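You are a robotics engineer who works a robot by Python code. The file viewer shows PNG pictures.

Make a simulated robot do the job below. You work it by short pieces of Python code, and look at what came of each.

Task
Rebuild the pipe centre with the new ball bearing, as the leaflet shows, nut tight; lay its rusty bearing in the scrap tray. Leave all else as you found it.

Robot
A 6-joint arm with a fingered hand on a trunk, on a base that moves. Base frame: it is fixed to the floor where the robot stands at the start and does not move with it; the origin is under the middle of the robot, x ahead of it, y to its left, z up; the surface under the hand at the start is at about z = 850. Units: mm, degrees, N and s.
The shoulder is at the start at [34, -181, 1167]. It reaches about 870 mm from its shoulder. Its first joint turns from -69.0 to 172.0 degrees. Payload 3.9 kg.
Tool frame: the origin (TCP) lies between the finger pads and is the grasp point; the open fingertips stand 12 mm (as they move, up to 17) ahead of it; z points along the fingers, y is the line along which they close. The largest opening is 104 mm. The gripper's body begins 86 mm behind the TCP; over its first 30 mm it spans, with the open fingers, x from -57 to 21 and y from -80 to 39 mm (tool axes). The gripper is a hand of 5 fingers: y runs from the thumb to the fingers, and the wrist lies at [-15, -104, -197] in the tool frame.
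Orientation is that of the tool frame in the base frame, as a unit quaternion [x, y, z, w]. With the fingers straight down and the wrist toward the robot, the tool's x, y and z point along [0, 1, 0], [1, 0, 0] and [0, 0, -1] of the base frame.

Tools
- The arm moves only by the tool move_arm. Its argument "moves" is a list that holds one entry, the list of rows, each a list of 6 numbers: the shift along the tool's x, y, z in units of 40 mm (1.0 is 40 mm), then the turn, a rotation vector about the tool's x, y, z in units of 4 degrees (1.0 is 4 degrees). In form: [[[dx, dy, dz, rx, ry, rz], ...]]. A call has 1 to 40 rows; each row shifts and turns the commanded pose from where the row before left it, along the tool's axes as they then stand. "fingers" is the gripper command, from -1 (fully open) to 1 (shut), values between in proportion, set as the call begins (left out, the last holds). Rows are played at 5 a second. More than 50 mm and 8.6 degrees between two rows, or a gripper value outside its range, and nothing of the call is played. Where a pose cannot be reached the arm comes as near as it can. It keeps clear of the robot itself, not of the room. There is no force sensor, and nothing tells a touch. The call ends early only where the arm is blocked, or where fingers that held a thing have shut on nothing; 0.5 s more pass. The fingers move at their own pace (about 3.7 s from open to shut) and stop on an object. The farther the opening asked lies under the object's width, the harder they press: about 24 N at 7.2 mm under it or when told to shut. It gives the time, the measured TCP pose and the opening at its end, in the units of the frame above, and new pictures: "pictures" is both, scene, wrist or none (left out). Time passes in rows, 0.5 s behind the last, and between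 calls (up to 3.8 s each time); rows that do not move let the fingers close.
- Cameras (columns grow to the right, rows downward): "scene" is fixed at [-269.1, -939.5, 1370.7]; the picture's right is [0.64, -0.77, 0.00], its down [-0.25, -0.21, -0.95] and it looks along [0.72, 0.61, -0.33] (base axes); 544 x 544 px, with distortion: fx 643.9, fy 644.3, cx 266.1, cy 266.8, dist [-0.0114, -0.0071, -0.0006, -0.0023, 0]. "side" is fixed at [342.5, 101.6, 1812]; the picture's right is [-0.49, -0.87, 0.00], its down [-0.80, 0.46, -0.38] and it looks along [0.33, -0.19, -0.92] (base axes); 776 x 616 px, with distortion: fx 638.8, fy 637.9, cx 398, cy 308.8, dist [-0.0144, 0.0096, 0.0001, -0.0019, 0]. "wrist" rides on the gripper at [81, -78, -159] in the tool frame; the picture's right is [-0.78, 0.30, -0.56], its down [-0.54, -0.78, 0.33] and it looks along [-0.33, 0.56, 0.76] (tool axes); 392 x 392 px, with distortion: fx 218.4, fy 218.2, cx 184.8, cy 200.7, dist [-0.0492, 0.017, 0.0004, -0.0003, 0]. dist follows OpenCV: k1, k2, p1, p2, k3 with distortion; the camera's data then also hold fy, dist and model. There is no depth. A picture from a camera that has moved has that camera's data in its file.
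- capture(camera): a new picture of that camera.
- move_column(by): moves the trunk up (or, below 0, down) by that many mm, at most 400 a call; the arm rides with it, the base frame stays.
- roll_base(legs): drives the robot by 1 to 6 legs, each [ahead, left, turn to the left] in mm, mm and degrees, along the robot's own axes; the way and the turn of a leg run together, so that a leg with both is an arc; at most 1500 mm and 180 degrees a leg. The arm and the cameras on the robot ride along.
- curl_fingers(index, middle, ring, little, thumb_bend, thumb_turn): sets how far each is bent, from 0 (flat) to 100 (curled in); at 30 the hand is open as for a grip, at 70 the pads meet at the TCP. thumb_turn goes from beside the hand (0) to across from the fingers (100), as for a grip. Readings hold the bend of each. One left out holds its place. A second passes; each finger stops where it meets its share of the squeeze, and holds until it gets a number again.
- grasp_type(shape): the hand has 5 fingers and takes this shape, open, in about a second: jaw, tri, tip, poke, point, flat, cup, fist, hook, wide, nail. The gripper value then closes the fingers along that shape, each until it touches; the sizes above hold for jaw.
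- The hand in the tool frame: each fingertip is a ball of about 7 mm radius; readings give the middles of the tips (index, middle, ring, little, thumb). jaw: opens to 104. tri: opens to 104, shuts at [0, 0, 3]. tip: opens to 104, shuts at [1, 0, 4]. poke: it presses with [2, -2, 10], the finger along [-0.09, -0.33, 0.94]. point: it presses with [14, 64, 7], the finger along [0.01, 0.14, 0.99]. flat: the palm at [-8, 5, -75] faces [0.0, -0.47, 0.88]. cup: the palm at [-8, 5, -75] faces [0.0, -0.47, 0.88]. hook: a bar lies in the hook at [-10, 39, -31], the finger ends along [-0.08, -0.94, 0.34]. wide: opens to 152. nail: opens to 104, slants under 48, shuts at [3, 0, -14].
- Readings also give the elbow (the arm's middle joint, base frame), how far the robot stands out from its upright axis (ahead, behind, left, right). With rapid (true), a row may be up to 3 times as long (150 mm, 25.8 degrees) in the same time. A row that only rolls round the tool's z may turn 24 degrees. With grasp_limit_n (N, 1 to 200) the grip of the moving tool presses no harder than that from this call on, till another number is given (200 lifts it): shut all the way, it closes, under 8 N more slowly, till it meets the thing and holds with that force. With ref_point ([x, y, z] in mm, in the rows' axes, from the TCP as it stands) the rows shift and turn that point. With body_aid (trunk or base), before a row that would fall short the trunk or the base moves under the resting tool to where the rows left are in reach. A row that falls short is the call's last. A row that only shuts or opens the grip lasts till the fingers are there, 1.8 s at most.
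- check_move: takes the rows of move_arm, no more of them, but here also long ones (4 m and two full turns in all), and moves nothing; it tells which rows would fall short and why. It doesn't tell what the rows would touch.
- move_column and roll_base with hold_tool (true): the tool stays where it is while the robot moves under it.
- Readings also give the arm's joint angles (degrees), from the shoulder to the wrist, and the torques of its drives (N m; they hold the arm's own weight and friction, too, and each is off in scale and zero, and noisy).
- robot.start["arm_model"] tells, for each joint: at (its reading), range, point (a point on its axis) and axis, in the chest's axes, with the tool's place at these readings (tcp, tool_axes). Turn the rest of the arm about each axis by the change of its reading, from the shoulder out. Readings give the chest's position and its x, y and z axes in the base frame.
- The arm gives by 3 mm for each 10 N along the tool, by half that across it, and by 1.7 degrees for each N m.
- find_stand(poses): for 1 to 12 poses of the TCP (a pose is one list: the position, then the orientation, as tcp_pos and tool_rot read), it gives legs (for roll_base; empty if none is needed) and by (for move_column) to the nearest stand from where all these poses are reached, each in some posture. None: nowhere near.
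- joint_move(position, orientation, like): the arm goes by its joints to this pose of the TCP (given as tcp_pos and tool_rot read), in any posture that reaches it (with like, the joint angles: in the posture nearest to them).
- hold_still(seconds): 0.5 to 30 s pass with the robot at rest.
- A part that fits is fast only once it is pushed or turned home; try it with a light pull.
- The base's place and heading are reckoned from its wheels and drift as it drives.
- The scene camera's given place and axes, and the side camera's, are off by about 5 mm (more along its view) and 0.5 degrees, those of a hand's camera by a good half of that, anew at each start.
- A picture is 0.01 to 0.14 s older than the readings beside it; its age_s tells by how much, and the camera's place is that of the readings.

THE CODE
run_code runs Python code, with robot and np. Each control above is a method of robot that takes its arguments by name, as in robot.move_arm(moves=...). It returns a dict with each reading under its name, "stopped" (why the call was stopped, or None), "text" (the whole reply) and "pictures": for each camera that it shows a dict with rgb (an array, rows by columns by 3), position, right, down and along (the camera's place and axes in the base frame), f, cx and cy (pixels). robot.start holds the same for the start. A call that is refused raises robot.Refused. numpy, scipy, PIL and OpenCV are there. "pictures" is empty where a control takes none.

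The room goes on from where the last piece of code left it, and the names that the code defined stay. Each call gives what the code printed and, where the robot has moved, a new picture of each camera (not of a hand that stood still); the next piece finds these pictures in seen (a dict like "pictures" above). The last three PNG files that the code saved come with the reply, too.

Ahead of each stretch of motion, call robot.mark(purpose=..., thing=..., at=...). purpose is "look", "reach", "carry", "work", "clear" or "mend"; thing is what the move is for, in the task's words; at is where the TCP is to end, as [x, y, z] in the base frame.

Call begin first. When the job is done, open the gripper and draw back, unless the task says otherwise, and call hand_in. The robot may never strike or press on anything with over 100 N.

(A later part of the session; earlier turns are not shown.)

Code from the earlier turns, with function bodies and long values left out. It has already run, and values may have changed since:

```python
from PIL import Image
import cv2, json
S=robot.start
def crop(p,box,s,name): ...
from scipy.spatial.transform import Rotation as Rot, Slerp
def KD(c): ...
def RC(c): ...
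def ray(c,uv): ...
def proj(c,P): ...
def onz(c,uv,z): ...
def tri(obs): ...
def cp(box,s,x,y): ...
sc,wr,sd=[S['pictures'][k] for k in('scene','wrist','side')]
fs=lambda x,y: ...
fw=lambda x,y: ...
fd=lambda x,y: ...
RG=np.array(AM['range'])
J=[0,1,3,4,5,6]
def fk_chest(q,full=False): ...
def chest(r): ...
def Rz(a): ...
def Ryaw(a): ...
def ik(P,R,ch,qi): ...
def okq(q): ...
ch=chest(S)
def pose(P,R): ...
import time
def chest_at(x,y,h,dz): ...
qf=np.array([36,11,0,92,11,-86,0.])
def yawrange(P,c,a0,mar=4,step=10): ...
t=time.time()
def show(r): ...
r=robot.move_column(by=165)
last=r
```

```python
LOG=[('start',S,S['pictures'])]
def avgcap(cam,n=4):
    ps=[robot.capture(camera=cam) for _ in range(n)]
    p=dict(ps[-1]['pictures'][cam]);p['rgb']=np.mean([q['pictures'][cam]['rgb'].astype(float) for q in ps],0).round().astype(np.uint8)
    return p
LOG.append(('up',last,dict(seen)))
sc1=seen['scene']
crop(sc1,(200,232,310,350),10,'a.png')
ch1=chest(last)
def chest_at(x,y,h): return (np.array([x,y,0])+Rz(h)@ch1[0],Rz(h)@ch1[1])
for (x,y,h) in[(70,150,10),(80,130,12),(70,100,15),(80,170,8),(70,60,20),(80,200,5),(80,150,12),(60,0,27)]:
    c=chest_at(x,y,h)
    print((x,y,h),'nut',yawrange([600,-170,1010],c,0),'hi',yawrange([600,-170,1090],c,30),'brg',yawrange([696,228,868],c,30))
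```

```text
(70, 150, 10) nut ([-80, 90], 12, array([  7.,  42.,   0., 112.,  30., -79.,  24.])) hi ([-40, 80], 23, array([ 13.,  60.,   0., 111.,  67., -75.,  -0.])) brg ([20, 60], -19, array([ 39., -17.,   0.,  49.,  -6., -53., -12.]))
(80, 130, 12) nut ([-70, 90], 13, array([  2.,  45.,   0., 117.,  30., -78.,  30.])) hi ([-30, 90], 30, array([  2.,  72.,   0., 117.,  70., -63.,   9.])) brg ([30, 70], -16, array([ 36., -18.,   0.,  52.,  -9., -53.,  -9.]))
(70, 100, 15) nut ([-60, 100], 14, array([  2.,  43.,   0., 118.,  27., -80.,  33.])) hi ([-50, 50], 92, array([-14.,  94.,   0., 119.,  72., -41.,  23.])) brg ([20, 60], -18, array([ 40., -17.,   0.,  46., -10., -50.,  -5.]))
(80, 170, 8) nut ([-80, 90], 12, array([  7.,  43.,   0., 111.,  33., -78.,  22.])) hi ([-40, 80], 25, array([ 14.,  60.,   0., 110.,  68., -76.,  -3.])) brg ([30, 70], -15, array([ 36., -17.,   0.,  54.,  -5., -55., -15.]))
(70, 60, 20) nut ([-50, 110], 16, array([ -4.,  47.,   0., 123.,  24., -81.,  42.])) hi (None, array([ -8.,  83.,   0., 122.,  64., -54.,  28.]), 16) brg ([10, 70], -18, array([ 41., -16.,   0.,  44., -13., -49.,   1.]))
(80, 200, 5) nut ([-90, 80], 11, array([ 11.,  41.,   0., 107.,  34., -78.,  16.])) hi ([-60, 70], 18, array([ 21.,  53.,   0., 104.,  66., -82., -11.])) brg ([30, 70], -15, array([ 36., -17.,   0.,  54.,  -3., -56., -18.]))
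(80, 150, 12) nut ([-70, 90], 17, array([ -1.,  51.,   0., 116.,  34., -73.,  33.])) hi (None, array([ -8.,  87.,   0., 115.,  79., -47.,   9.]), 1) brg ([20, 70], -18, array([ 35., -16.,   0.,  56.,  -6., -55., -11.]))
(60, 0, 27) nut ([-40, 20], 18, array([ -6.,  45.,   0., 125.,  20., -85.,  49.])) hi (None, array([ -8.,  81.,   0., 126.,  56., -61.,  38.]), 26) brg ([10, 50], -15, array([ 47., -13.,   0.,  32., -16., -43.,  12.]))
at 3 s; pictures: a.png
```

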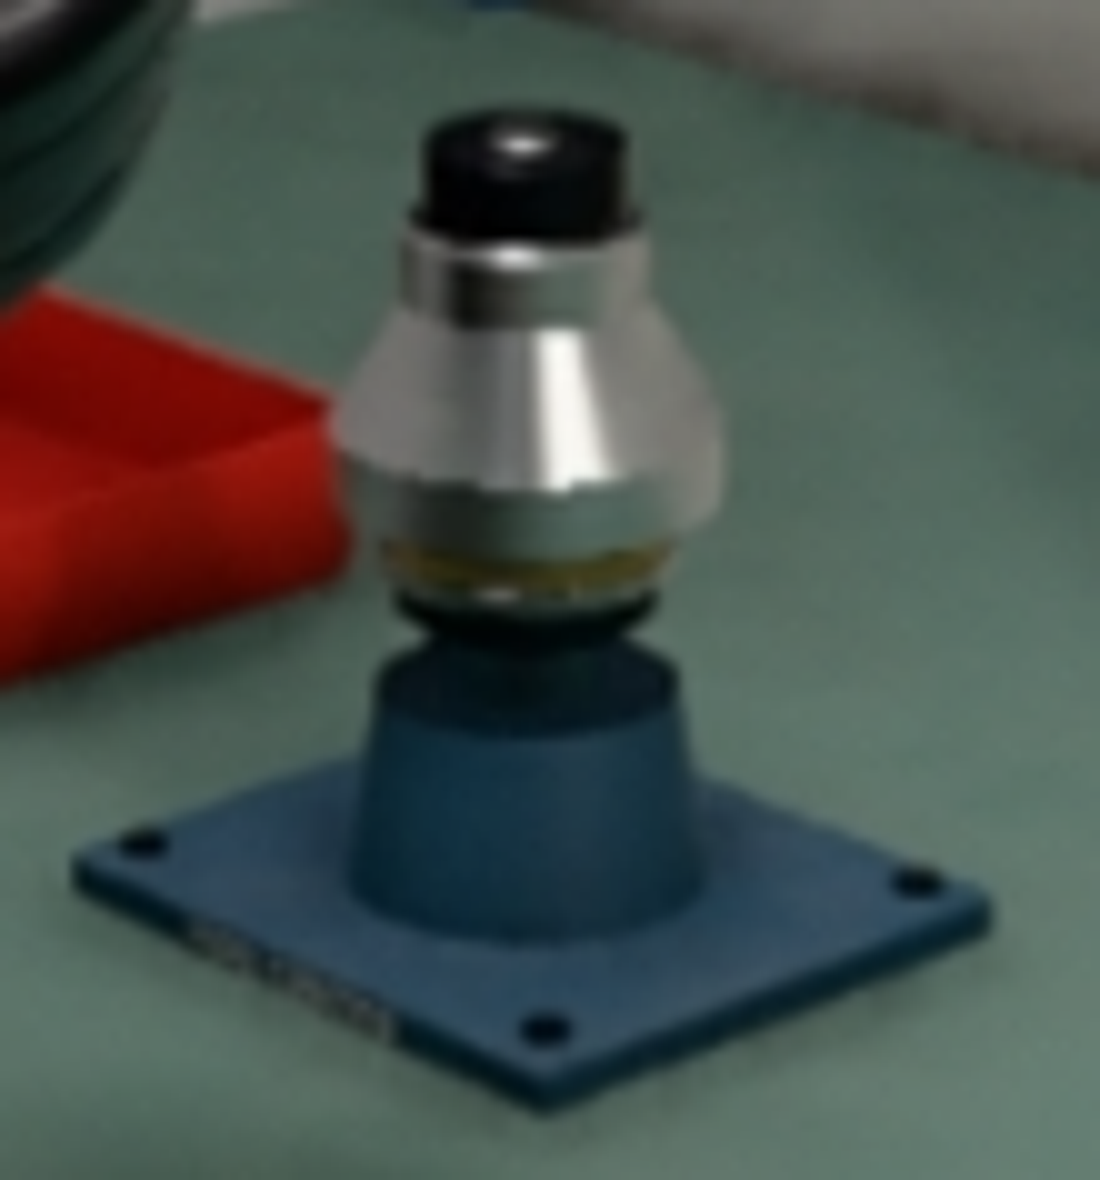

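```python
def virt(P,R,st):
    x,y,h=st; Rb=Rz(0.2)@Rz(-h)
    return pose(Rb@(np.array(P,float)-[x,y,0])+[-0.5,-1.9,0],Rb@R)
for st in[(80,160,8),(75,150,9)]:
    print(st)
    for nm,P,a in[('nut-80',[600,-170,1010],-80),('nut90',[600,-170,1010],90),('nut40',[600,-170,1010],40),('hi0',[600,-170,1095],0),('hi40',[600,-170,1095],40),('brg30',[696,228,868],30),('brg45',[696,228,868],45),('brg45hi',[696,228,960],45),('brg60',[696,228,868],60),('tray',[660,70,875],30),('tmp',[490,-50,880],0)]:
        r=robot.find_stand(poses=[virt(P,Ryaw(a),st)]);q,e=ik(P,Ryaw(a),chest_at(*st),qf);print('  ',nm,r['text'].replace('\n',' '),q.round(0),round(e))
```

```text
(80, 160, 8)
   nut-80 legs: [] by: 0.0 [  27.   11.    0.   90.  -29. -110.   71.] 0
   nut90 legs: [[75.0, 0.0, 0.0]] by: 0.0 [  35.   39.    0.   76.   74. -110.  -76.] 0
   nut40 legs: [] by: 0.0 [ 12.  50.   0. 102.  67. -75. -21.] 0
   hi0 legs: [] by: 0.0 [ 15.  47.   0. 117.  39. -90.  26.] 0
   hi40 legs: [] by: 0.0 [ 19.  57.   0. 107.  73. -81. -15.] 0
   brg30 legs: [[75.0, 75.0, 0.0]] by: 0.0 [ 37. -18.   0.  52.  -7. -54. -14.] 0
   brg45 legs: [] by: -200.0 [ 40. -15.   0.  50.   7. -58. -32.] 0
   brg45hi legs: [[75.0, 0.0, 0.0]] by: 0.0 [ 41. -17.   0.  65.   4. -74. -29.] 0
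   brg60 legs: [[75.0, 0.0, 0.0]] by: -100.0 [ 46. -13.   0.  42.  19. -62. -50.] 0
   tray legs: [] by: -100.0 [ 23.  -3.   0.  81.  11. -69. -22.] 0
   tmp legs: [] by: 0.0 [-12.   6.   0. 119.  -1. -71.  11.] 0
(75, 150, 9)
   nut-80 legs: [] by: 0.0 [  28.   10.    0.   89.  -30. -110.   72.] 0
   nut90 legs: [[75.0, 0.0, 0.0]] by: 0.0 [  34.   40.    0.   77.   75. -109.  -75.] 0
   nut40 legs: [] by: 0.0 [ 11.  51.   0. 103.  66. -75. -20.] 0
   hi0 legs: [] by: 0.0 [ 15.  47.   0. 118.  38. -90.  27.] 0
   hi40 legs: [] by: 0.0 [ 18.  58.   0. 108.  73. -81. -13.] 0
   brg30 legs: [[0.0, 0.0, 15.0]] by: -100.0 [ 38. -18.   0.  50.  -7. -53. -12.] 0
   brg45 legs: [] by: -200.0 [ 41. -15.   0.  47.   7. -57. -31.] 0
   brg45hi legs: [[75.0, 0.0, 0.0]] by: 0.0 [ 42. -17.   0.  64.   4. -73. -28.] 0
   brg60 legs: [[75.0, 0.0, 0.0]] by: -100.0 [ 48. -12.   0.  39.  19. -60. -50.] 0
   tray legs: [] by: -100.0 [ 23.  -3.   0.  80.  11. -69. -21.] 0
   tmp legs: [] by: 0.0 [-11.   5.   0. 119.  -2. -71.  12.] 0
at 3 s; pictures: scene, wrist, side
```

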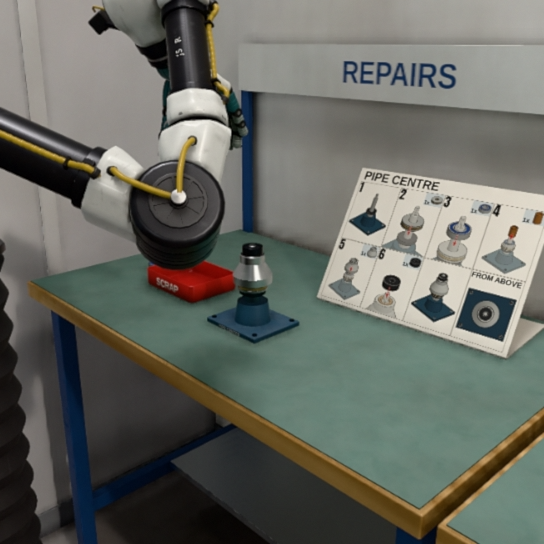

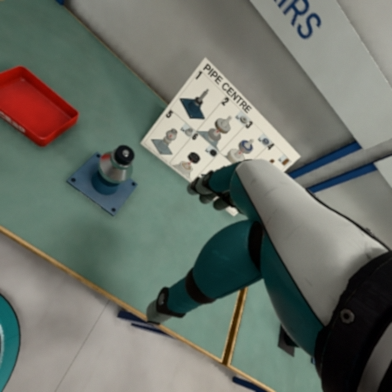

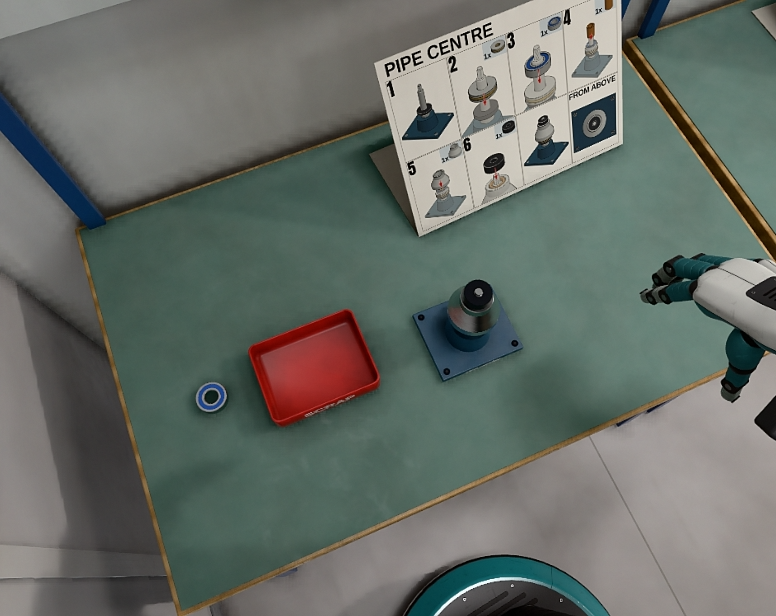

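```python
def fkb(q,c):
    p,R=fk_chest(q);return c[0]+c[1]@p,c[1]@R
for q1 in(0,20,40,55,70):
    s=''
    for q2 in(10,5,0,-5,-10,-15,-20):
        P,R=fkb(np.array([q1,q2,0,70,5,-70,-20.]),ch1)
        r=robot.find_stand(poses=[pose(P,R)]); s+=f" {q2}:{'ok' if r['legs']==[] and r['by']==0 else '--'}"
    print(q1,s)
```

```text
0  10:-- 5:-- 0:-- -5:-- -10:-- -15:-- -20:--
20  10:-- 5:-- 0:-- -5:-- -10:-- -15:-- -20:--
40  10:-- 5:-- 0:-- -5:-- -10:-- -15:-- -20:--
55  10:-- 5:-- 0:-- -5:-- -10:-- -15:-- -20:--
70  10:-- 5:-- 0:-- -5:-- -10:-- -15:-- -20:--
at 3 s; pictures: scene, wrist, side
```

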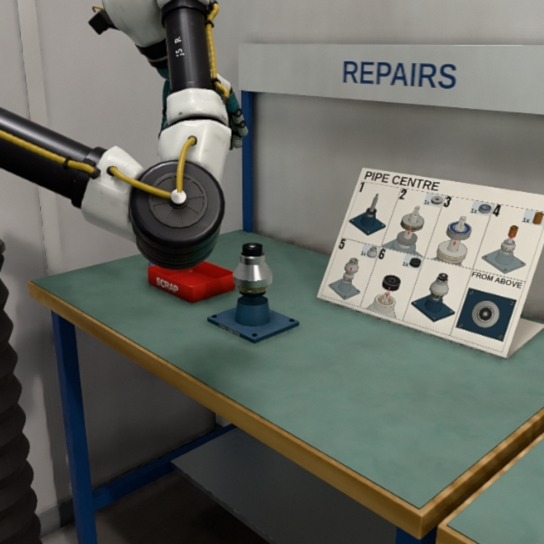

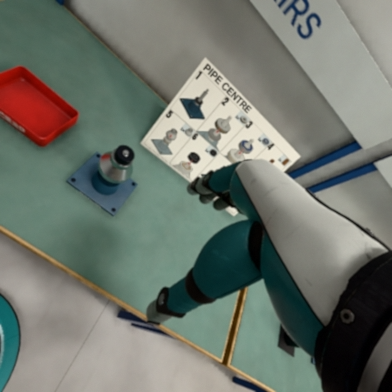

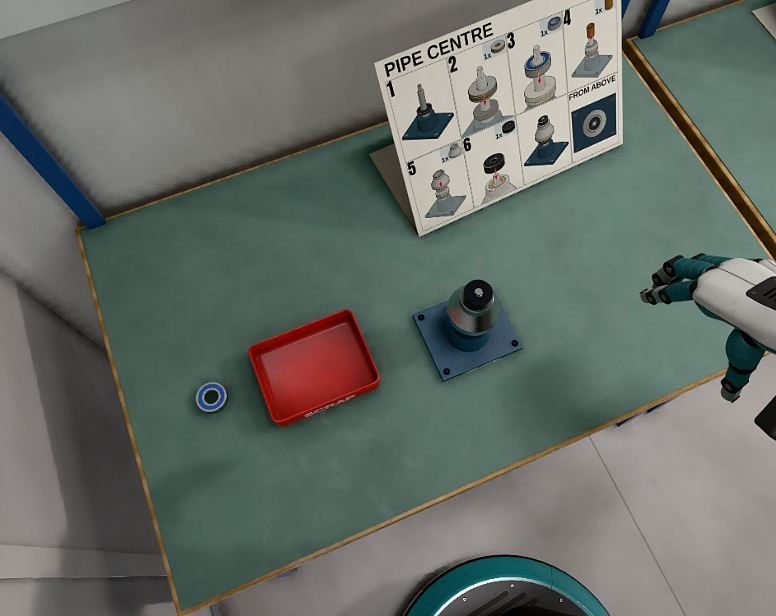

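```python
print(r)
def isok(P,R):
    t=robot.find_stand(poses=[pose(P,R)])['text']; return 'legs: []' in t and 'by: 0.0' in t
for q1 in(0,20,40,55,70):
    s=''
    for q2 in(15,10,5,0,-5,-10,-15,-20):
        P,R=fkb(np.array([q1,q2,0,70,5,-70,-20.]),ch1)
        s+=f" {q2}:{'ok' if isok(P,R) else '--'}"
    print(q1,s,P)
```

```text
{'stopped': None, 'text': 'legs: [[75.0, 0.0, 0.0]]\nby: 0.0', 'legs': [[75.0, 0.0, 0.0]], 'by': 0.0, 'pictures': {}}
0  15:-- 10:-- 5:-- 0:-- -5:-- -10:-- -15:-- -20:-- [273.44  16.1  676.75]
20  15:-- 10:-- 5:-- 0:-- -5:-- -10:-- -15:-- -20:-- [483.11  16.03 806.86]
40  15:-- 10:-- 5:-- 0:-- -5:-- -10:-- -15:-- -20:-- [ 635.65   15.96 1000.83]
55  15:-- 10:-- 5:-- 0:-- -5:-- -10:-- -15:-- -20:-- [ 701.15   15.92 1174.37]
70  15:-- 10:-- 5:-- 0:-- -5:-- -10:-- -15:-- -20:-- [ 719.51   15.9  1358.94]
at 3 s; pictures: scene, wrist, side
```

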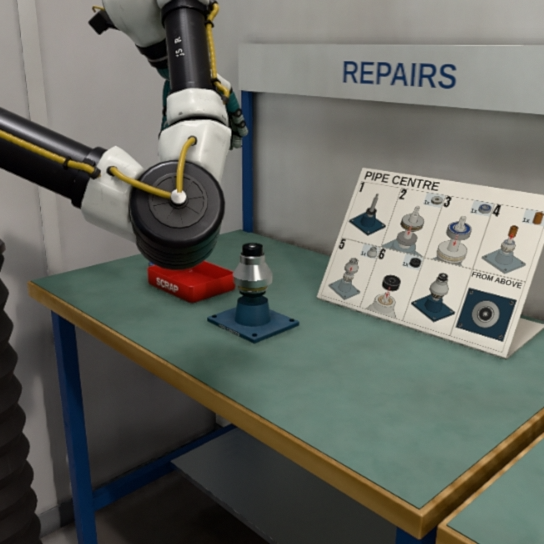

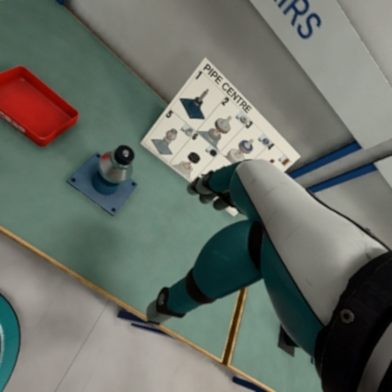

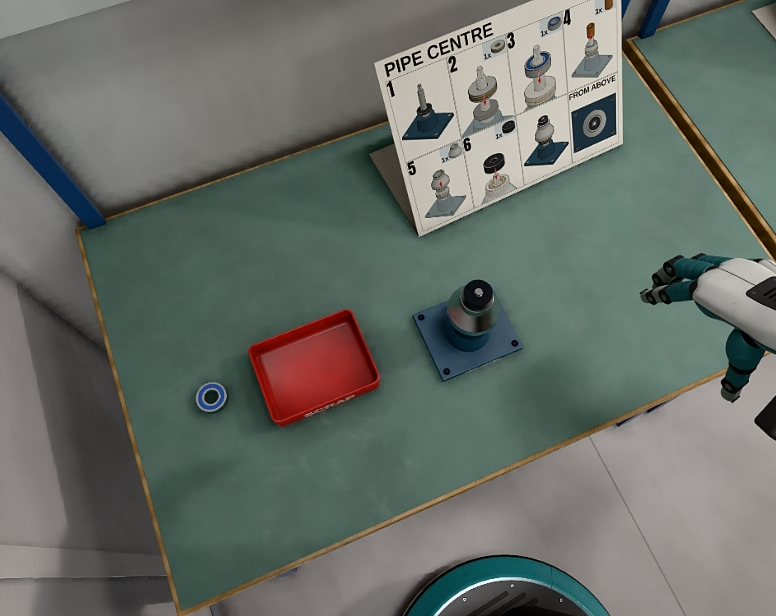

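```python
def cur(r=None):
    r=r or last
    return np.array(r['tcp_pos'],float),Rot.from_quat(r['tool_rot']).as_matrix()
def row(P0,R0_,P1,R1):
    return list(map(float,np.r_[R0_.T@(np.array(P1)-P0)/40,Rot.from_matrix(R0_.T@R1).as_rotvec(degrees=True)/4]))
P0,Rc=cur()
print(fkb(np.array(last['joint angles']),ch1)[0],P0)
for q in([40,15,0,70,5,-70,-20.],[40,15,0,95,5,-70,-20.],[40,-15,0,50,7,-58,-32.],[23,-3,0,81,11,-69,-22.],[23,-10,0,100,11,-69,-22.]):
    P,R=fkb(np.array(q),ch1)
    print(q,P,robot.check_move(moves=[[row(P0,Rc,P,R)]])['text'],'|',robot.find_stand(poses=[pose(P,R)])['text'],'\n')
```

```text
[ 379.74 -245.96 1230.13] [ 381.3 -250.4 1227.6]
[40, 15, 0, 70, 5, -70, -20.0] [ 631.61 -397.98 1005.45] would fall short: row 1 (row 1: joint 6 at its end (1 is at the shoulder); short by 226.0 mm and 14.0 degrees; another posture of the arm reaches the last pose; with body_aid the robot looks for a place from which the rows are in reach)
fingertips at the last pose, as now bent (base frame): [[688.0, -383.0, 1003.0], [691.0, -399.0, 1008.0], [693.0, -414.0, 1017.0], [692.0, -422.0, 1040.0], [572.0, -405.0, 1006.0]] | legs: [[75.0, 0.0, 0.0]]
by: 0.0 

[40, 15, 0, 95, 5, -70, -20.0] [ 647.94 -363.7  1186.17] would fall short: row 1 (row 1: joint 6 at its end (1 is at the shoulder); short by 172.0 mm and 21.0 degrees; another posture of the arm reaches the last pose; with body_aid the robot looks for a place from which the rows are in reach)
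fingertips at the last pose, as now bent (base frame): [[701.0, -343.0, 1206.0], [703.0, -359.0, 1213.0], [702.0, -373.0, 1224.0], [692.0, -379.0, 1245.0], [596.0, -376.0, 1164.0]] | legs: []
by: 0.0 

[40, -15, 0, 50, 7, -58, -32.0] [622.39 -23.29 869.75] would fall short: row 1 (row 1: joint 6 at its end (1 is at the shoulder); short by 342.0 mm and 26.0 degrees; another posture of the arm reaches the last pose; with body_aid the robot looks for a place from which the rows are in reach)
fingertips at the last pose, as now bent (base frame): [[664.0, 18.0, 869.0], [675.0, 4.0, 868.0], [685.0, -9.0, 872.0], [692.0, -23.0, 891.0], [573.0, -57.0, 870.0]] | legs: []
by: -200.0 

[23, -3, 0, 81, 11, -69, -22.0] [ 563.85 -165.75  877.32] would fall short: row 1 (row 1: joint 6 at its end (1 is at the shoulder); short by 230.0 mm and 13.0 degrees; another posture of the arm reaches the last pose; with body_aid the robot looks for a place from which the rows are in reach)
fingertips at the last pose, as now bent (base frame): [[614.0, -137.0, 877.0], [621.0, -152.0, 876.0], [628.0, -168.0, 880.0], [631.0, -183.0, 899.0], [508.0, -186.0, 877.0]] | legs: []
by: -100.0 

[23, -10, 0, 100, 11, -69, -22.0] [ 594.3  -107.99 1020.45] would fall short: row 1 (row 1: joint 6 at its end (1 is at the shoulder); short by 166.0 mm and 15.0 degrees; another posture of the arm reaches the last pose; with body_aid the robot looks for a place from which the rows are in reach)
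fingertips at the last pose, as now bent (base frame): [[642.0, -79.0, 1040.0], [650.0, -95.0, 1040.0], [655.0, -111.0, 1043.0], [653.0, -128.0, 1061.0], [543.0, -127.0, 1000.0]] | legs: []
by: 0.0
at 3 s; pictures: scene, wrist, side
```

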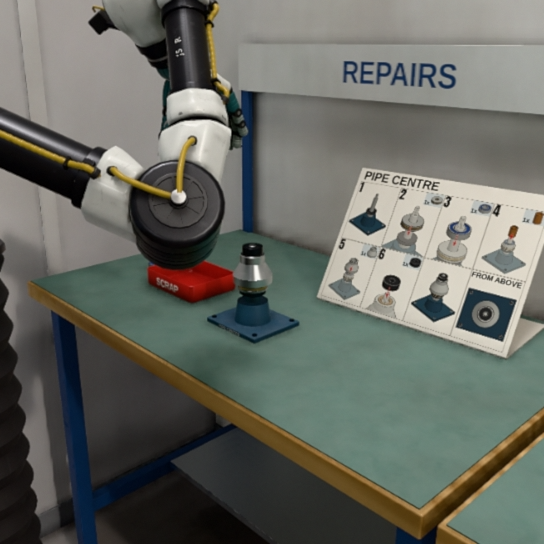

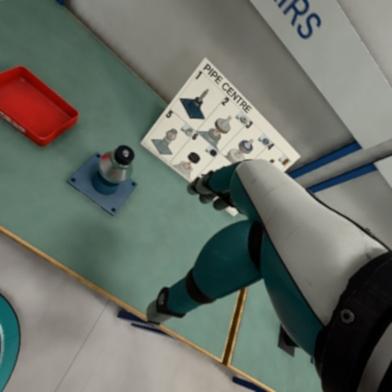

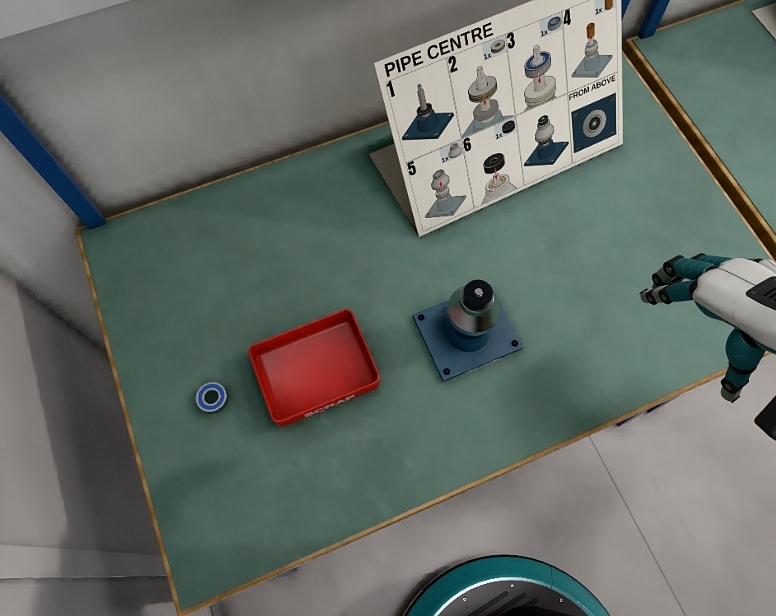

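```python
robot.mark(purpose='reach',thing='nut',at=[600,-170,1060])
v=Rz(-4.2)@np.array([80.5,162,0])
r=robot.roll_base(legs=[[float(v[0]),float(v[1]),7.8]]);print(r['text']);last=r
ch2=chest(last);qn=np.array(last['joint angles'])
for P,a in[([570,-150,1090],0),([580,-150,1075],-40),([590,-160,1060],-60)]:
    qt,e=ik(P,Ryaw(a),ch2,qf);print(P,a,qt.round(0),e)
    for s in np.linspace(0,1,9):
        p,R=fkb(qn+(qt-qn)*s,ch2);print('   ',p.round(0),(p+R@[81,-78,-159]).round(0))
```

```text
clock: 4.7
tcp_pos: [494.9, -32.0, 1228.7]
tool_rot: [0.656, 0.755, 0.003, 0.0]
grip_width: 103.7
shape: jaw
bend: [30.0, 30.0, 30.0, 30.0, 30.0, 97.0]
fingertips: [[5.4, 58.2, 2.9], [-10.7, 59.1, 4.0], [-28.5, 59.2, 0.2], [-42.8, 57.5, -19.2], [0.1, -59.6, 2.0]]
joint angles: [41.7, 50.1, 0.0, 126.7, -121.2, 116.3, -149.2]
joint torques: [10.57, 6.14, 0.2, -0.2, 0.25, -0.65, 0.12]
elbow: [311.5, -243.4, 1200.2]
trunk travel left (down, up): [-439.0, 18.0]
robot x, y, heading: [80.3, 161.0, 8.1]
stands out: [459.0, 320.0, 287.0, 518.0]
chest position: [54.2, 155.5, 1336.6]
chest axes: [[0.9906, 0.1365, -0.0023], [-0.1365, 0.9906, 0.0025], [0.0026, -0.0022, 1.0]]
[570, -150, 1090] 0 [  7.  53.   0. 126.  40. -87.  34.] 4.16979111075734e-13
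    [ 493.  -29. 1231.] [ 404.   40. 1390.]
    [ 468.   77. 1274.] [ 390.   35. 1447.]
    [ 425.  132. 1373.] [ 403.  -17. 1497.]
    [ 423.  106. 1489.] [ 451.  -87. 1494.]
    [ 486.   18. 1555.] [ 501. -131. 1430.]
    [ 586.  -81. 1520.] [ 516. -130. 1344.]
    [ 657. -146. 1391.] [ 498. -101. 1288.]
    [ 653. -163. 1226.] [ 484.  -76. 1268.]
    [ 570. -150. 1090.] [ 492.  -69. 1249.]
[580, -150, 1075] -40 [  21.   19.    0.  115.   -8. -110.   41.] 2.637245686373799e-13
    [ 493.  -29. 1231.] [ 404.   40. 1390.]
    [ 498.   91. 1293.] [ 403.   40. 1455.]
    [ 473.  145. 1411.] [ 417.  -16. 1504.]
    [ 470.   98. 1531.] [ 459.  -93. 1493.]
    [ 513.  -22. 1581.] [ 509. -133. 1422.]
    [ 587. -146. 1524.] [ 538. -117. 1338.]
    [ 643. -213. 1380.] [ 546.  -72. 1287.]
    [ 643. -206. 1210.] [ 554.  -42. 1266.]
    [ 580. -150. 1075.] [ 572.  -38. 1234.]
[590, -160, 1060] -60 [  25.   14.    0.  105.  -22. -111.   52.] 3.261638989128341e-13
    [ 493.  -29. 1231.] [ 404.   40. 1390.]
    [ 510.   89. 1297.] [ 415.   38. 1459.]
    [ 501.  139. 1417.] [ 437.  -22. 1506.]
    [ 506.   89. 1534.] [ 483.  -99. 1487.]
    [ 549.  -34. 1576.] [ 533. -136. 1411.]
    [ 613. -160. 1511.] [ 564. -113. 1328.]
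    [ 657. -229. 1363.] [ 581.  -68. 1283.]
    [ 651. -221. 1193.] [ 600.  -46. 1261.]
    [ 590. -160. 1060.] [ 621.  -52. 1219.]
at 5 s; pictures: scene, wrist, side
```

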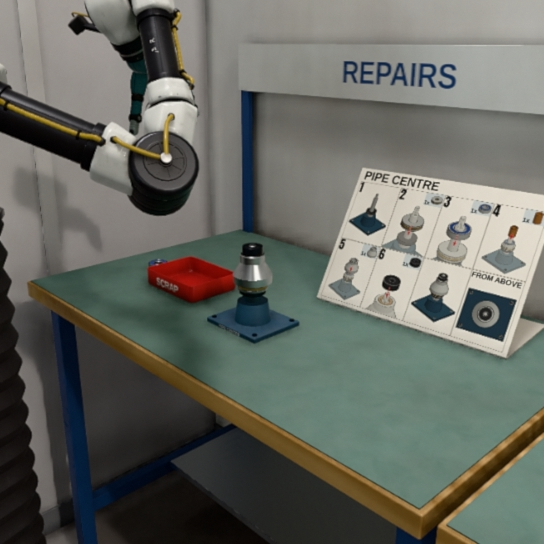

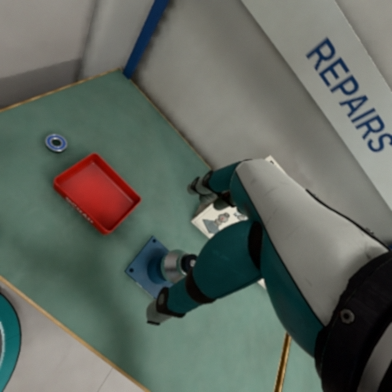

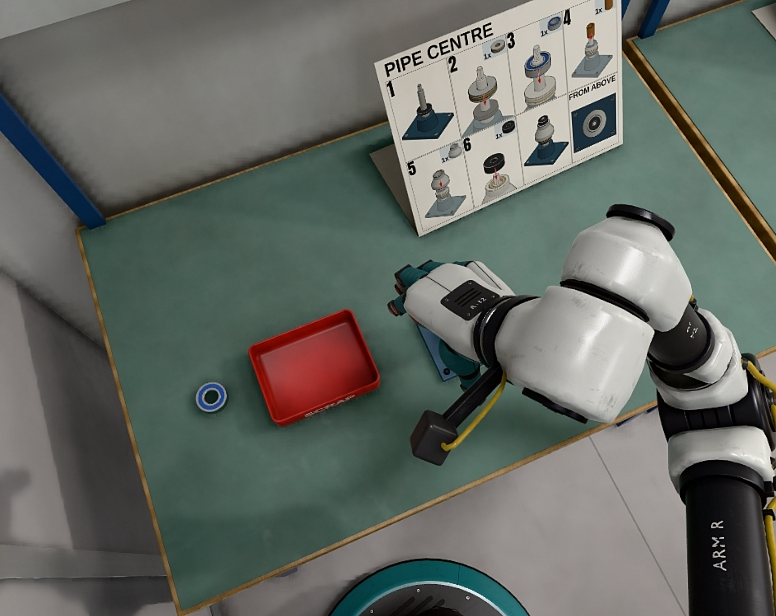

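```python
LOG.append(('stand',last,dict(seen)))
P=[560,-130,1100];a=-10
qt,e=ik(P,Ryaw(a),ch2,qf);print(qt.round(0),e)
try:
    r=robot.joint_move(position=P,orientation=pose(P,Ryaw(a))[3:],like=list(map(float,qt)));print(r['text']);last=r
except robot.Refused as ex: print('refused',ex)
```

```text
[  14.   37.    0.  129.   24. -103.   35.] 1.9076855717691212e-13
clock: 12.5
tcp_pos: [560.8, -130.5, 1098.9]
tool_rot: [0.764, 0.645, 0.001, 0.0]
grip_width: 103.7
shape: jaw
bend: [30.0, 30.0, 30.0, 30.0, 30.0, 97.0]
fingertips: [[5.4, 58.2, 2.9], [-10.7, 59.1, 4.0], [-28.5, 59.2, 0.2], [-42.8, 57.5, -19.2], [0.1, -59.6, 2.0]]
joint angles: [14.4, 36.0, 0.0, 128.9, 23.7, -104.5, 34.0]
joint torques: [10.47, 7.16, -0.28, 3.64, -0.94, 0.74, 0.11]
elbow: [237.3, -194.9, 1087.0]
trunk travel left (down, up): [-439.0, 18.0]
robot x, y, heading: [80.2, 160.8, 8.1]
stands out: [507.0, 320.0, 287.0, 455.0]
chest position: [52.0, 154.1, 1335.0]
chest axes: [[0.9907, 0.1364, -0.0019], [-0.1364, 0.9907, 0.0031], [0.0023, -0.0028, 1.0]]
at 13 s; pictures: scene, wrist, side
```

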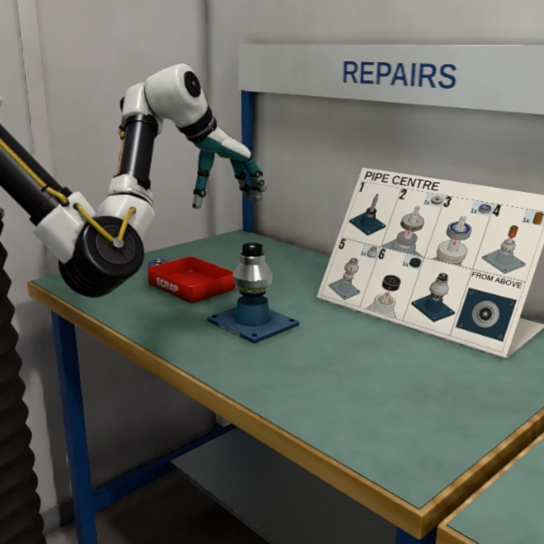

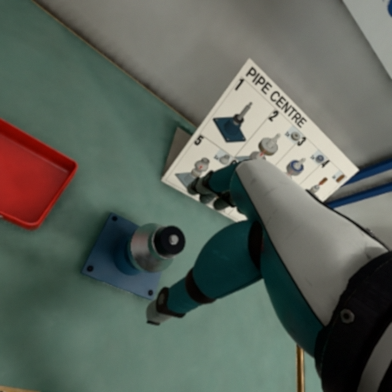

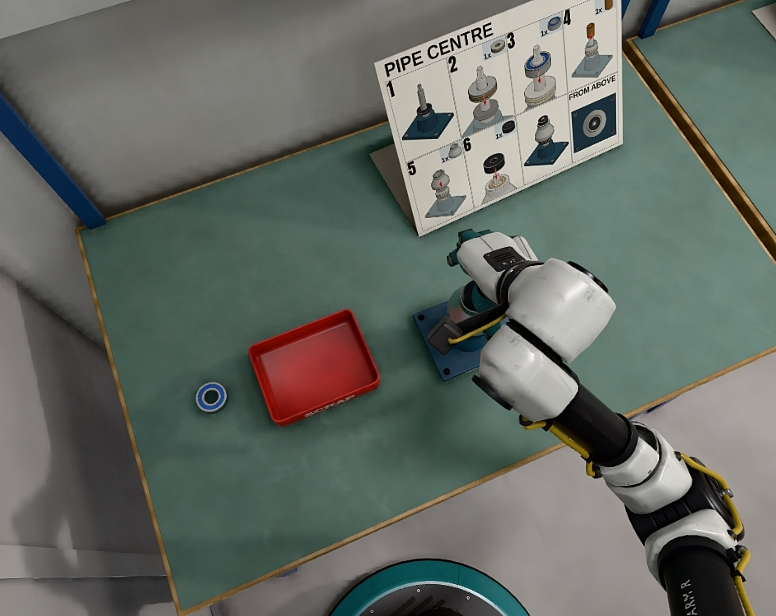

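```python
LOG.append(('flip',last,dict(seen)))
r=robot.grasp_type(shape='tri');show(r);last=r
w=seen['wrist'];print({a:b for a,b in w.items() if a!='rgb'})
def draw(p,box,s,name,pts=(),circs=(),gain=1.0):
    a=np.clip(255*(p['rgb']/255.)**(1/gain),0,255).astype(np.uint8)
    im=np.array(Image.fromarray(a).crop(box).resize((int((box[2]-box[0])*s),int((box[3]-box[1])*s)),Image.BICUBIC))
    tf=lambda uv:(uv+.5-np.array(box[:2]))*s-.5
    for P in pts:
        u=tf(proj(p,P)[0]);cv2.drawMarker(im,tuple(int(round(x)) for x in u),(255,255,0),cv2.MARKER_CROSS,12,1)
    for C,rad in circs:
        t=np.linspace(0,2*np.pi,49)[:-1];Q=np.array(C)+rad*np.c_[np.cos(t),np.sin(t),0*t]
        for u in tf(proj(p,Q)): cv2.circle(im,tuple(int(round(x)) for x in u),1,(255,0,255),-1)
    if name: Image.fromarray(im).save(name)
    return im
P0,Rc=cur()
draw(w,(70,165,230,335),7,'a.png',pts=[P0+Rc@np.array(t) for t in S['fingertips']]+[[600,-170,1009]],circs=[([600,-170,1008],19.5)],gain=1.4)
```

```text
{'stopped': None, 'clock': 13.4, 'tcp_pos': [560.7, -130.5, 1098.8], 'tool_rot': [0.764, 0.645, 0.002, -0.001], 'grip_width': 102.1, 'shape': 'tri', 'bend': [31.0, 30.0, 92.0, 93.0, 30.0, 97.0], 'fingertips': [[9.0, 57.8, 3.2], [-8.5, 58.8, 4.2], [-24.9, -8.2, -49.8], [-36.8, -8.7, -55.7], [-0.3, -59.7, 2.0]], 'joint angles': [14.3, 36.0, 0.0, 128.9, 23.7, -104.5, 34.0], 'joint torques': [9.89, 6.85, -0.16, 3.76, -0.88, 0.69, 0.06], 'trunk travel left (down, up)': [-439.0, 18.0]}
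{'position': array([ 495.9,  -38.8, 1258.8]), 'right': array([ 0.16, -0.82,  0.56]), 'down': array([-0.86, -0.39, -0.34]), 'along': array([ 0.49, -0.42, -0.76]), 'f': 218.4, 'cx': 184.8, 'cy': 200.7, 'fy': 218.2, 'dist': array([-0.05,  0.02,  0.  , -0.  ,  0.  ]), 'model': 'radial', 'age_s': 0.123}
at 13 s; pictures: scene, wrist, side, a.png
```

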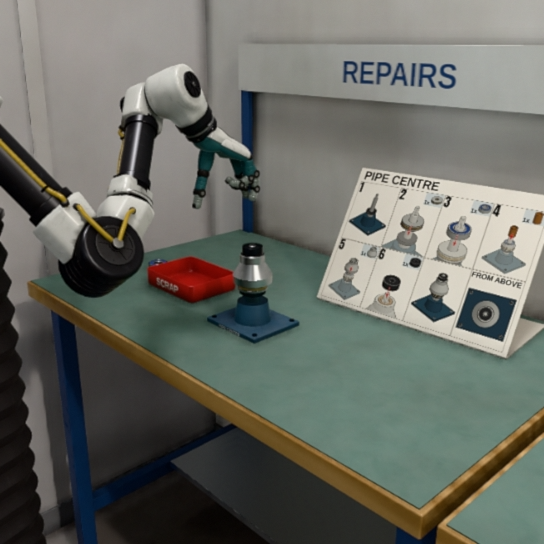

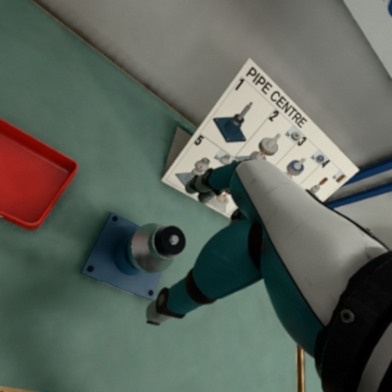

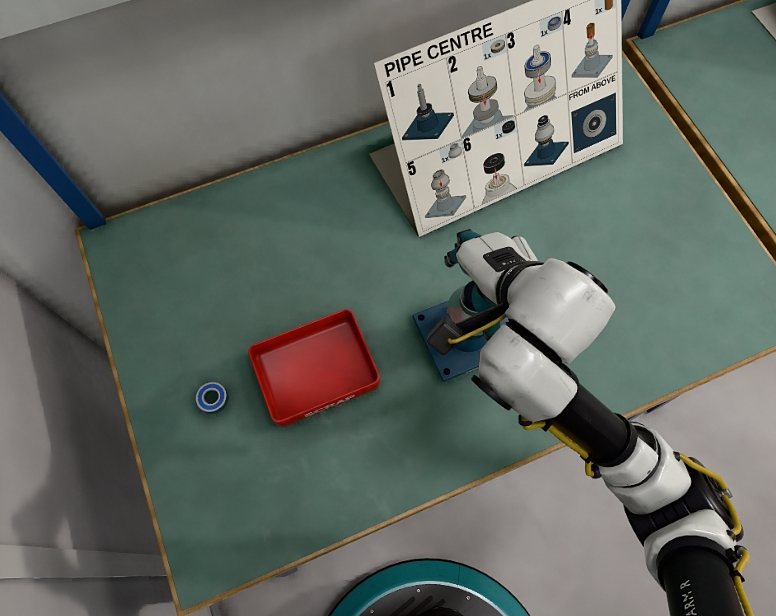

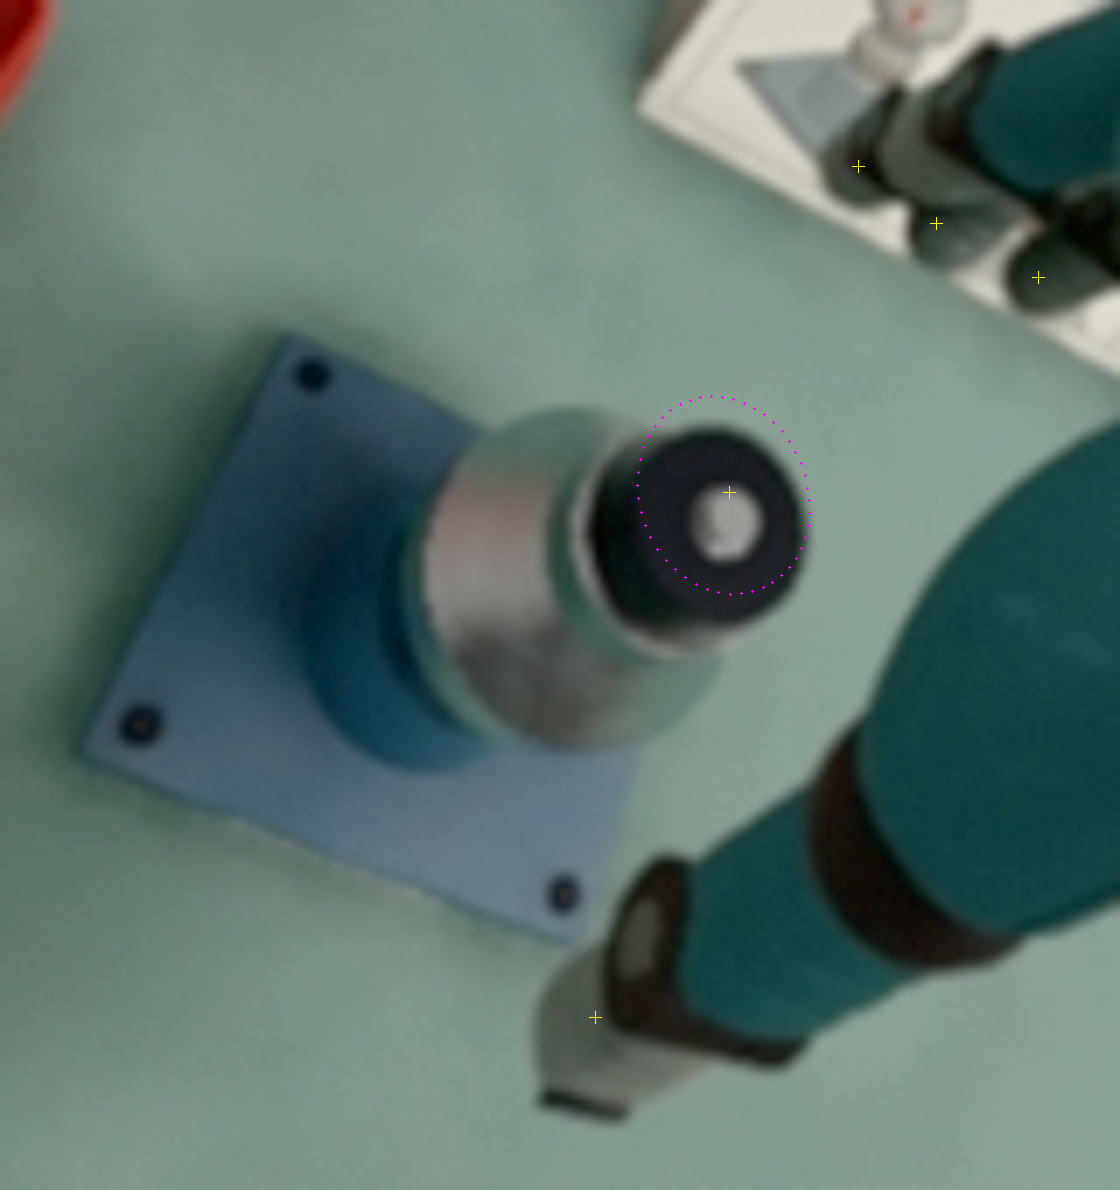

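```python
w1=w; uv1=cp((70,165),7,729,521); print(onz(w1,uv1,1009))
CP=np.array([560,-130,1100.]);CR=Ryaw(-10)
def fv(wd): return float(np.clip(1-2*wd/104,-1,1))
def yaw_of(R): return np.degrees(np.arctan2(R[1,1],R[0,1]))
def plan(wps,step=30,astep=8,rnd=25,ease=True):
    # wps: [(P,R)], corners rounded by rnd mm; returns list of poses
    Ps=[CP]+[np.array(p,float) for p,_ in wps];Rs=[CR]+[Ryaw(a) if np.isscalar(a) else a for _,a in wps]
    RR=Rot.from_matrix(Rs);sl=Slerp(np.arange(len(Ps)),RR)
    us=[];pts=[]
    L=[np.linalg.norm(Ps[i+1]-Ps[i]) for i in range(len(Ps)-1)]
    lin=lambda u:np.array([np.interp(u,np.arange(len(Ps)),np.array(Ps)[:,k]) for k in range(3)])
    us=np.linspace(0,len(Ps)-1,200*(len(Ps)-1)+1);pts=lin(us).T
    for i in range(1,len(Ps)-1):
        if min(L[i-1],L[i])<1e-6: continue
        d=min(rnd,L[i-1]*.5,L[i]*.5);ua,ub=i-d/L[i-1],i+d/L[i]
        if d<=0: continue
        m=(us>ua)&(us<ub);t=np.interp(us[m],[ua,i,ub],[0,.5,1])[:,None]
        pts[m]=(1-t)**2*lin(ua)+2*t*(1-t)*Ps[i]+t*t*lin(ub)
    rs=sl(us);da=np.degrees((rs[:-1].inv()*rs[1:]).magnitude());dp=np.linalg.norm(np.diff(pts,axis=0),axis=1)
    st=np.array(step if not np.isscalar(step) else [step]*len(L))[np.minimum(us[:-1].astype(int),len(L)-1)]
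    T=np.r_[0,np.cumsum(np.maximum(dp/st,da/astep))+1e-9*np.arange(1,len(dp)+1)]
    n=max(1,int(np.ceil(T[-1]+(1 if ease else 0)-1e-4)))
    wt=np.ones(n)
    if ease and n>2: wt[0]=wt[-1]=.5
    tt=np.cumsum(wt)/wt.sum()*T[-1]
    uu=np.clip(np.interp(tt,T,us),0,len(Ps)-1)
    return [(np.array([np.interp(t,T,pts[:,k]) for k in range(3)]),sl(u).as_matrix()) for t,u in zip(tt,uu)]
def rows_of(poses):
    rows=[];P,R=CP,CR
    for p,r_ in poses: rows.append(row(P,R,p,r_));P,R=p,r_
    return rows
def rep(r):
    P,R=cur(r)
    print('t',r['clock'],'stop',r['stopped'],'cmd',CP.round(1),round(yaw_of(CR),1),'err',(P-CP).round(1),Rot.from_matrix(R@CR.T).as_rotvec(degrees=True).round(1),'w',r['grip_width'])
    print('   tips',[r['fingertips'][i] for i in(0,1,4)],'q',r['joint angles'],'tq',r['joint torques'],r['trunk travel left (down, up)'])
def play(poses,wd=None,pre=0,post=0,tag=None,pics='both',**kw):
    global CP,CR,last
    rows=[[0.]*6]*pre+rows_of(poses)+[[0.]*6]*post
    if wd is not None: kw['fingers']=fv(wd)
    r=robot.move_arm(moves=[rows],pictures=pics,**kw);last=r
    if poses: CP,CR=poses[-1]
    rep(r)
    if r['stopped'] or 'short' in r['text']: print(r['text'])
    r['cmd']=(CP.copy(),CR.copy());LOG.append((tag,r,r['pictures']))
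    return r
def go(wps,wd=None,pre=0,post=0,tag=None,step=30,astep=8,rnd=25,ease=True,**kw):
    return play(plan(wps,step,astep,rnd,ease),wd,pre,post,tag,**kw)
def chk(wps,**k): print(robot.check_move(moves=[rows_of(plan(wps,**k))])['text'].split('fingertips')[0])
N=onz(w1,uv1,1009)
chk([([N[0],N[1],1045],-60),([N[0],N[1],1010],-80),([N[0],N[1],1015],90)],astep=12)
robot.mark(purpose='reach',thing='nut',at=[float(N[0]),float(N[1]),1010])
r=go([([N[0],N[1],1045],-55)],wd=62,tag='overnut')
```

```text
[ 594.41 -171.31 1009.  ]
every row is in reach

t 16.1 stop None cmd [ 594.4 -171.3 1045. ] -55.0 err [-0.1 -0.4 -1.1] [ 0.1  0.  -0.1] w 61.7
   tips [[7.9, 38.0, 3.7], [-9.3, 38.2, 4.1], [-0.5, -39.7, 3.0]] q [22.7, 16.4, 0.0, 105.2, -16.8, -107.8, 51.0] tq [12.92, 5.05, 0.12, 5.06, -0.94, 0.48, 0.11] [-439.0, 18.0]
at 16 s; pictures: scene, wrist, side
```

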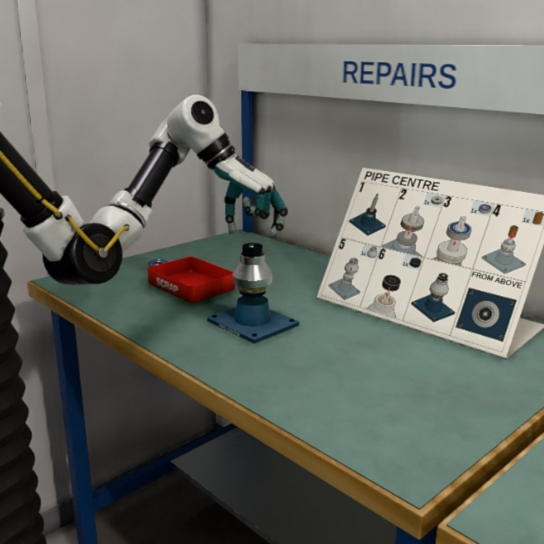

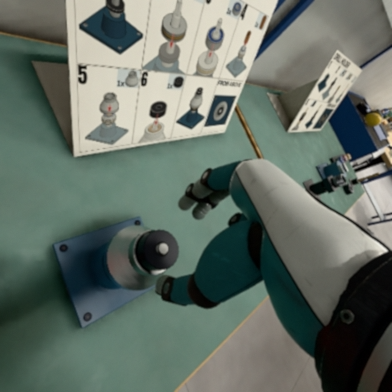

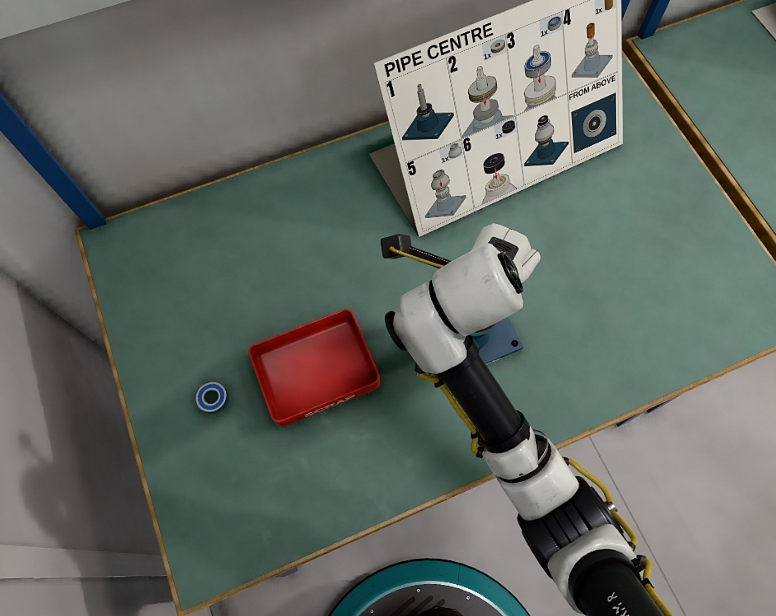

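```python
w2=seen['wrist'];P0,Rc=cur()
def tips(r=None):
    r=r or last;P,R=cur(r);return [P+R@np.array(r['fingertips'][i]) for i in(0,1,4)]
draw(w2,(45,175,225,335),7,'a.png',pts=tips()+[N],circs=[(N-[0,0,1],19.5),(N-[0,0,15],19.5)],gain=1.4)
draw(seen['scene'],(205,190,305,300),10,'b.png',pts=tips()+[N],circs=[(N-[0,0,1],19.5),(N-[0,0,15],19.5)],gain=1.4)
crop(w2,(60,0,290,165),5,'c.png')
```

```text
at 16 s; pictures: a.png, b.png, c.png
```

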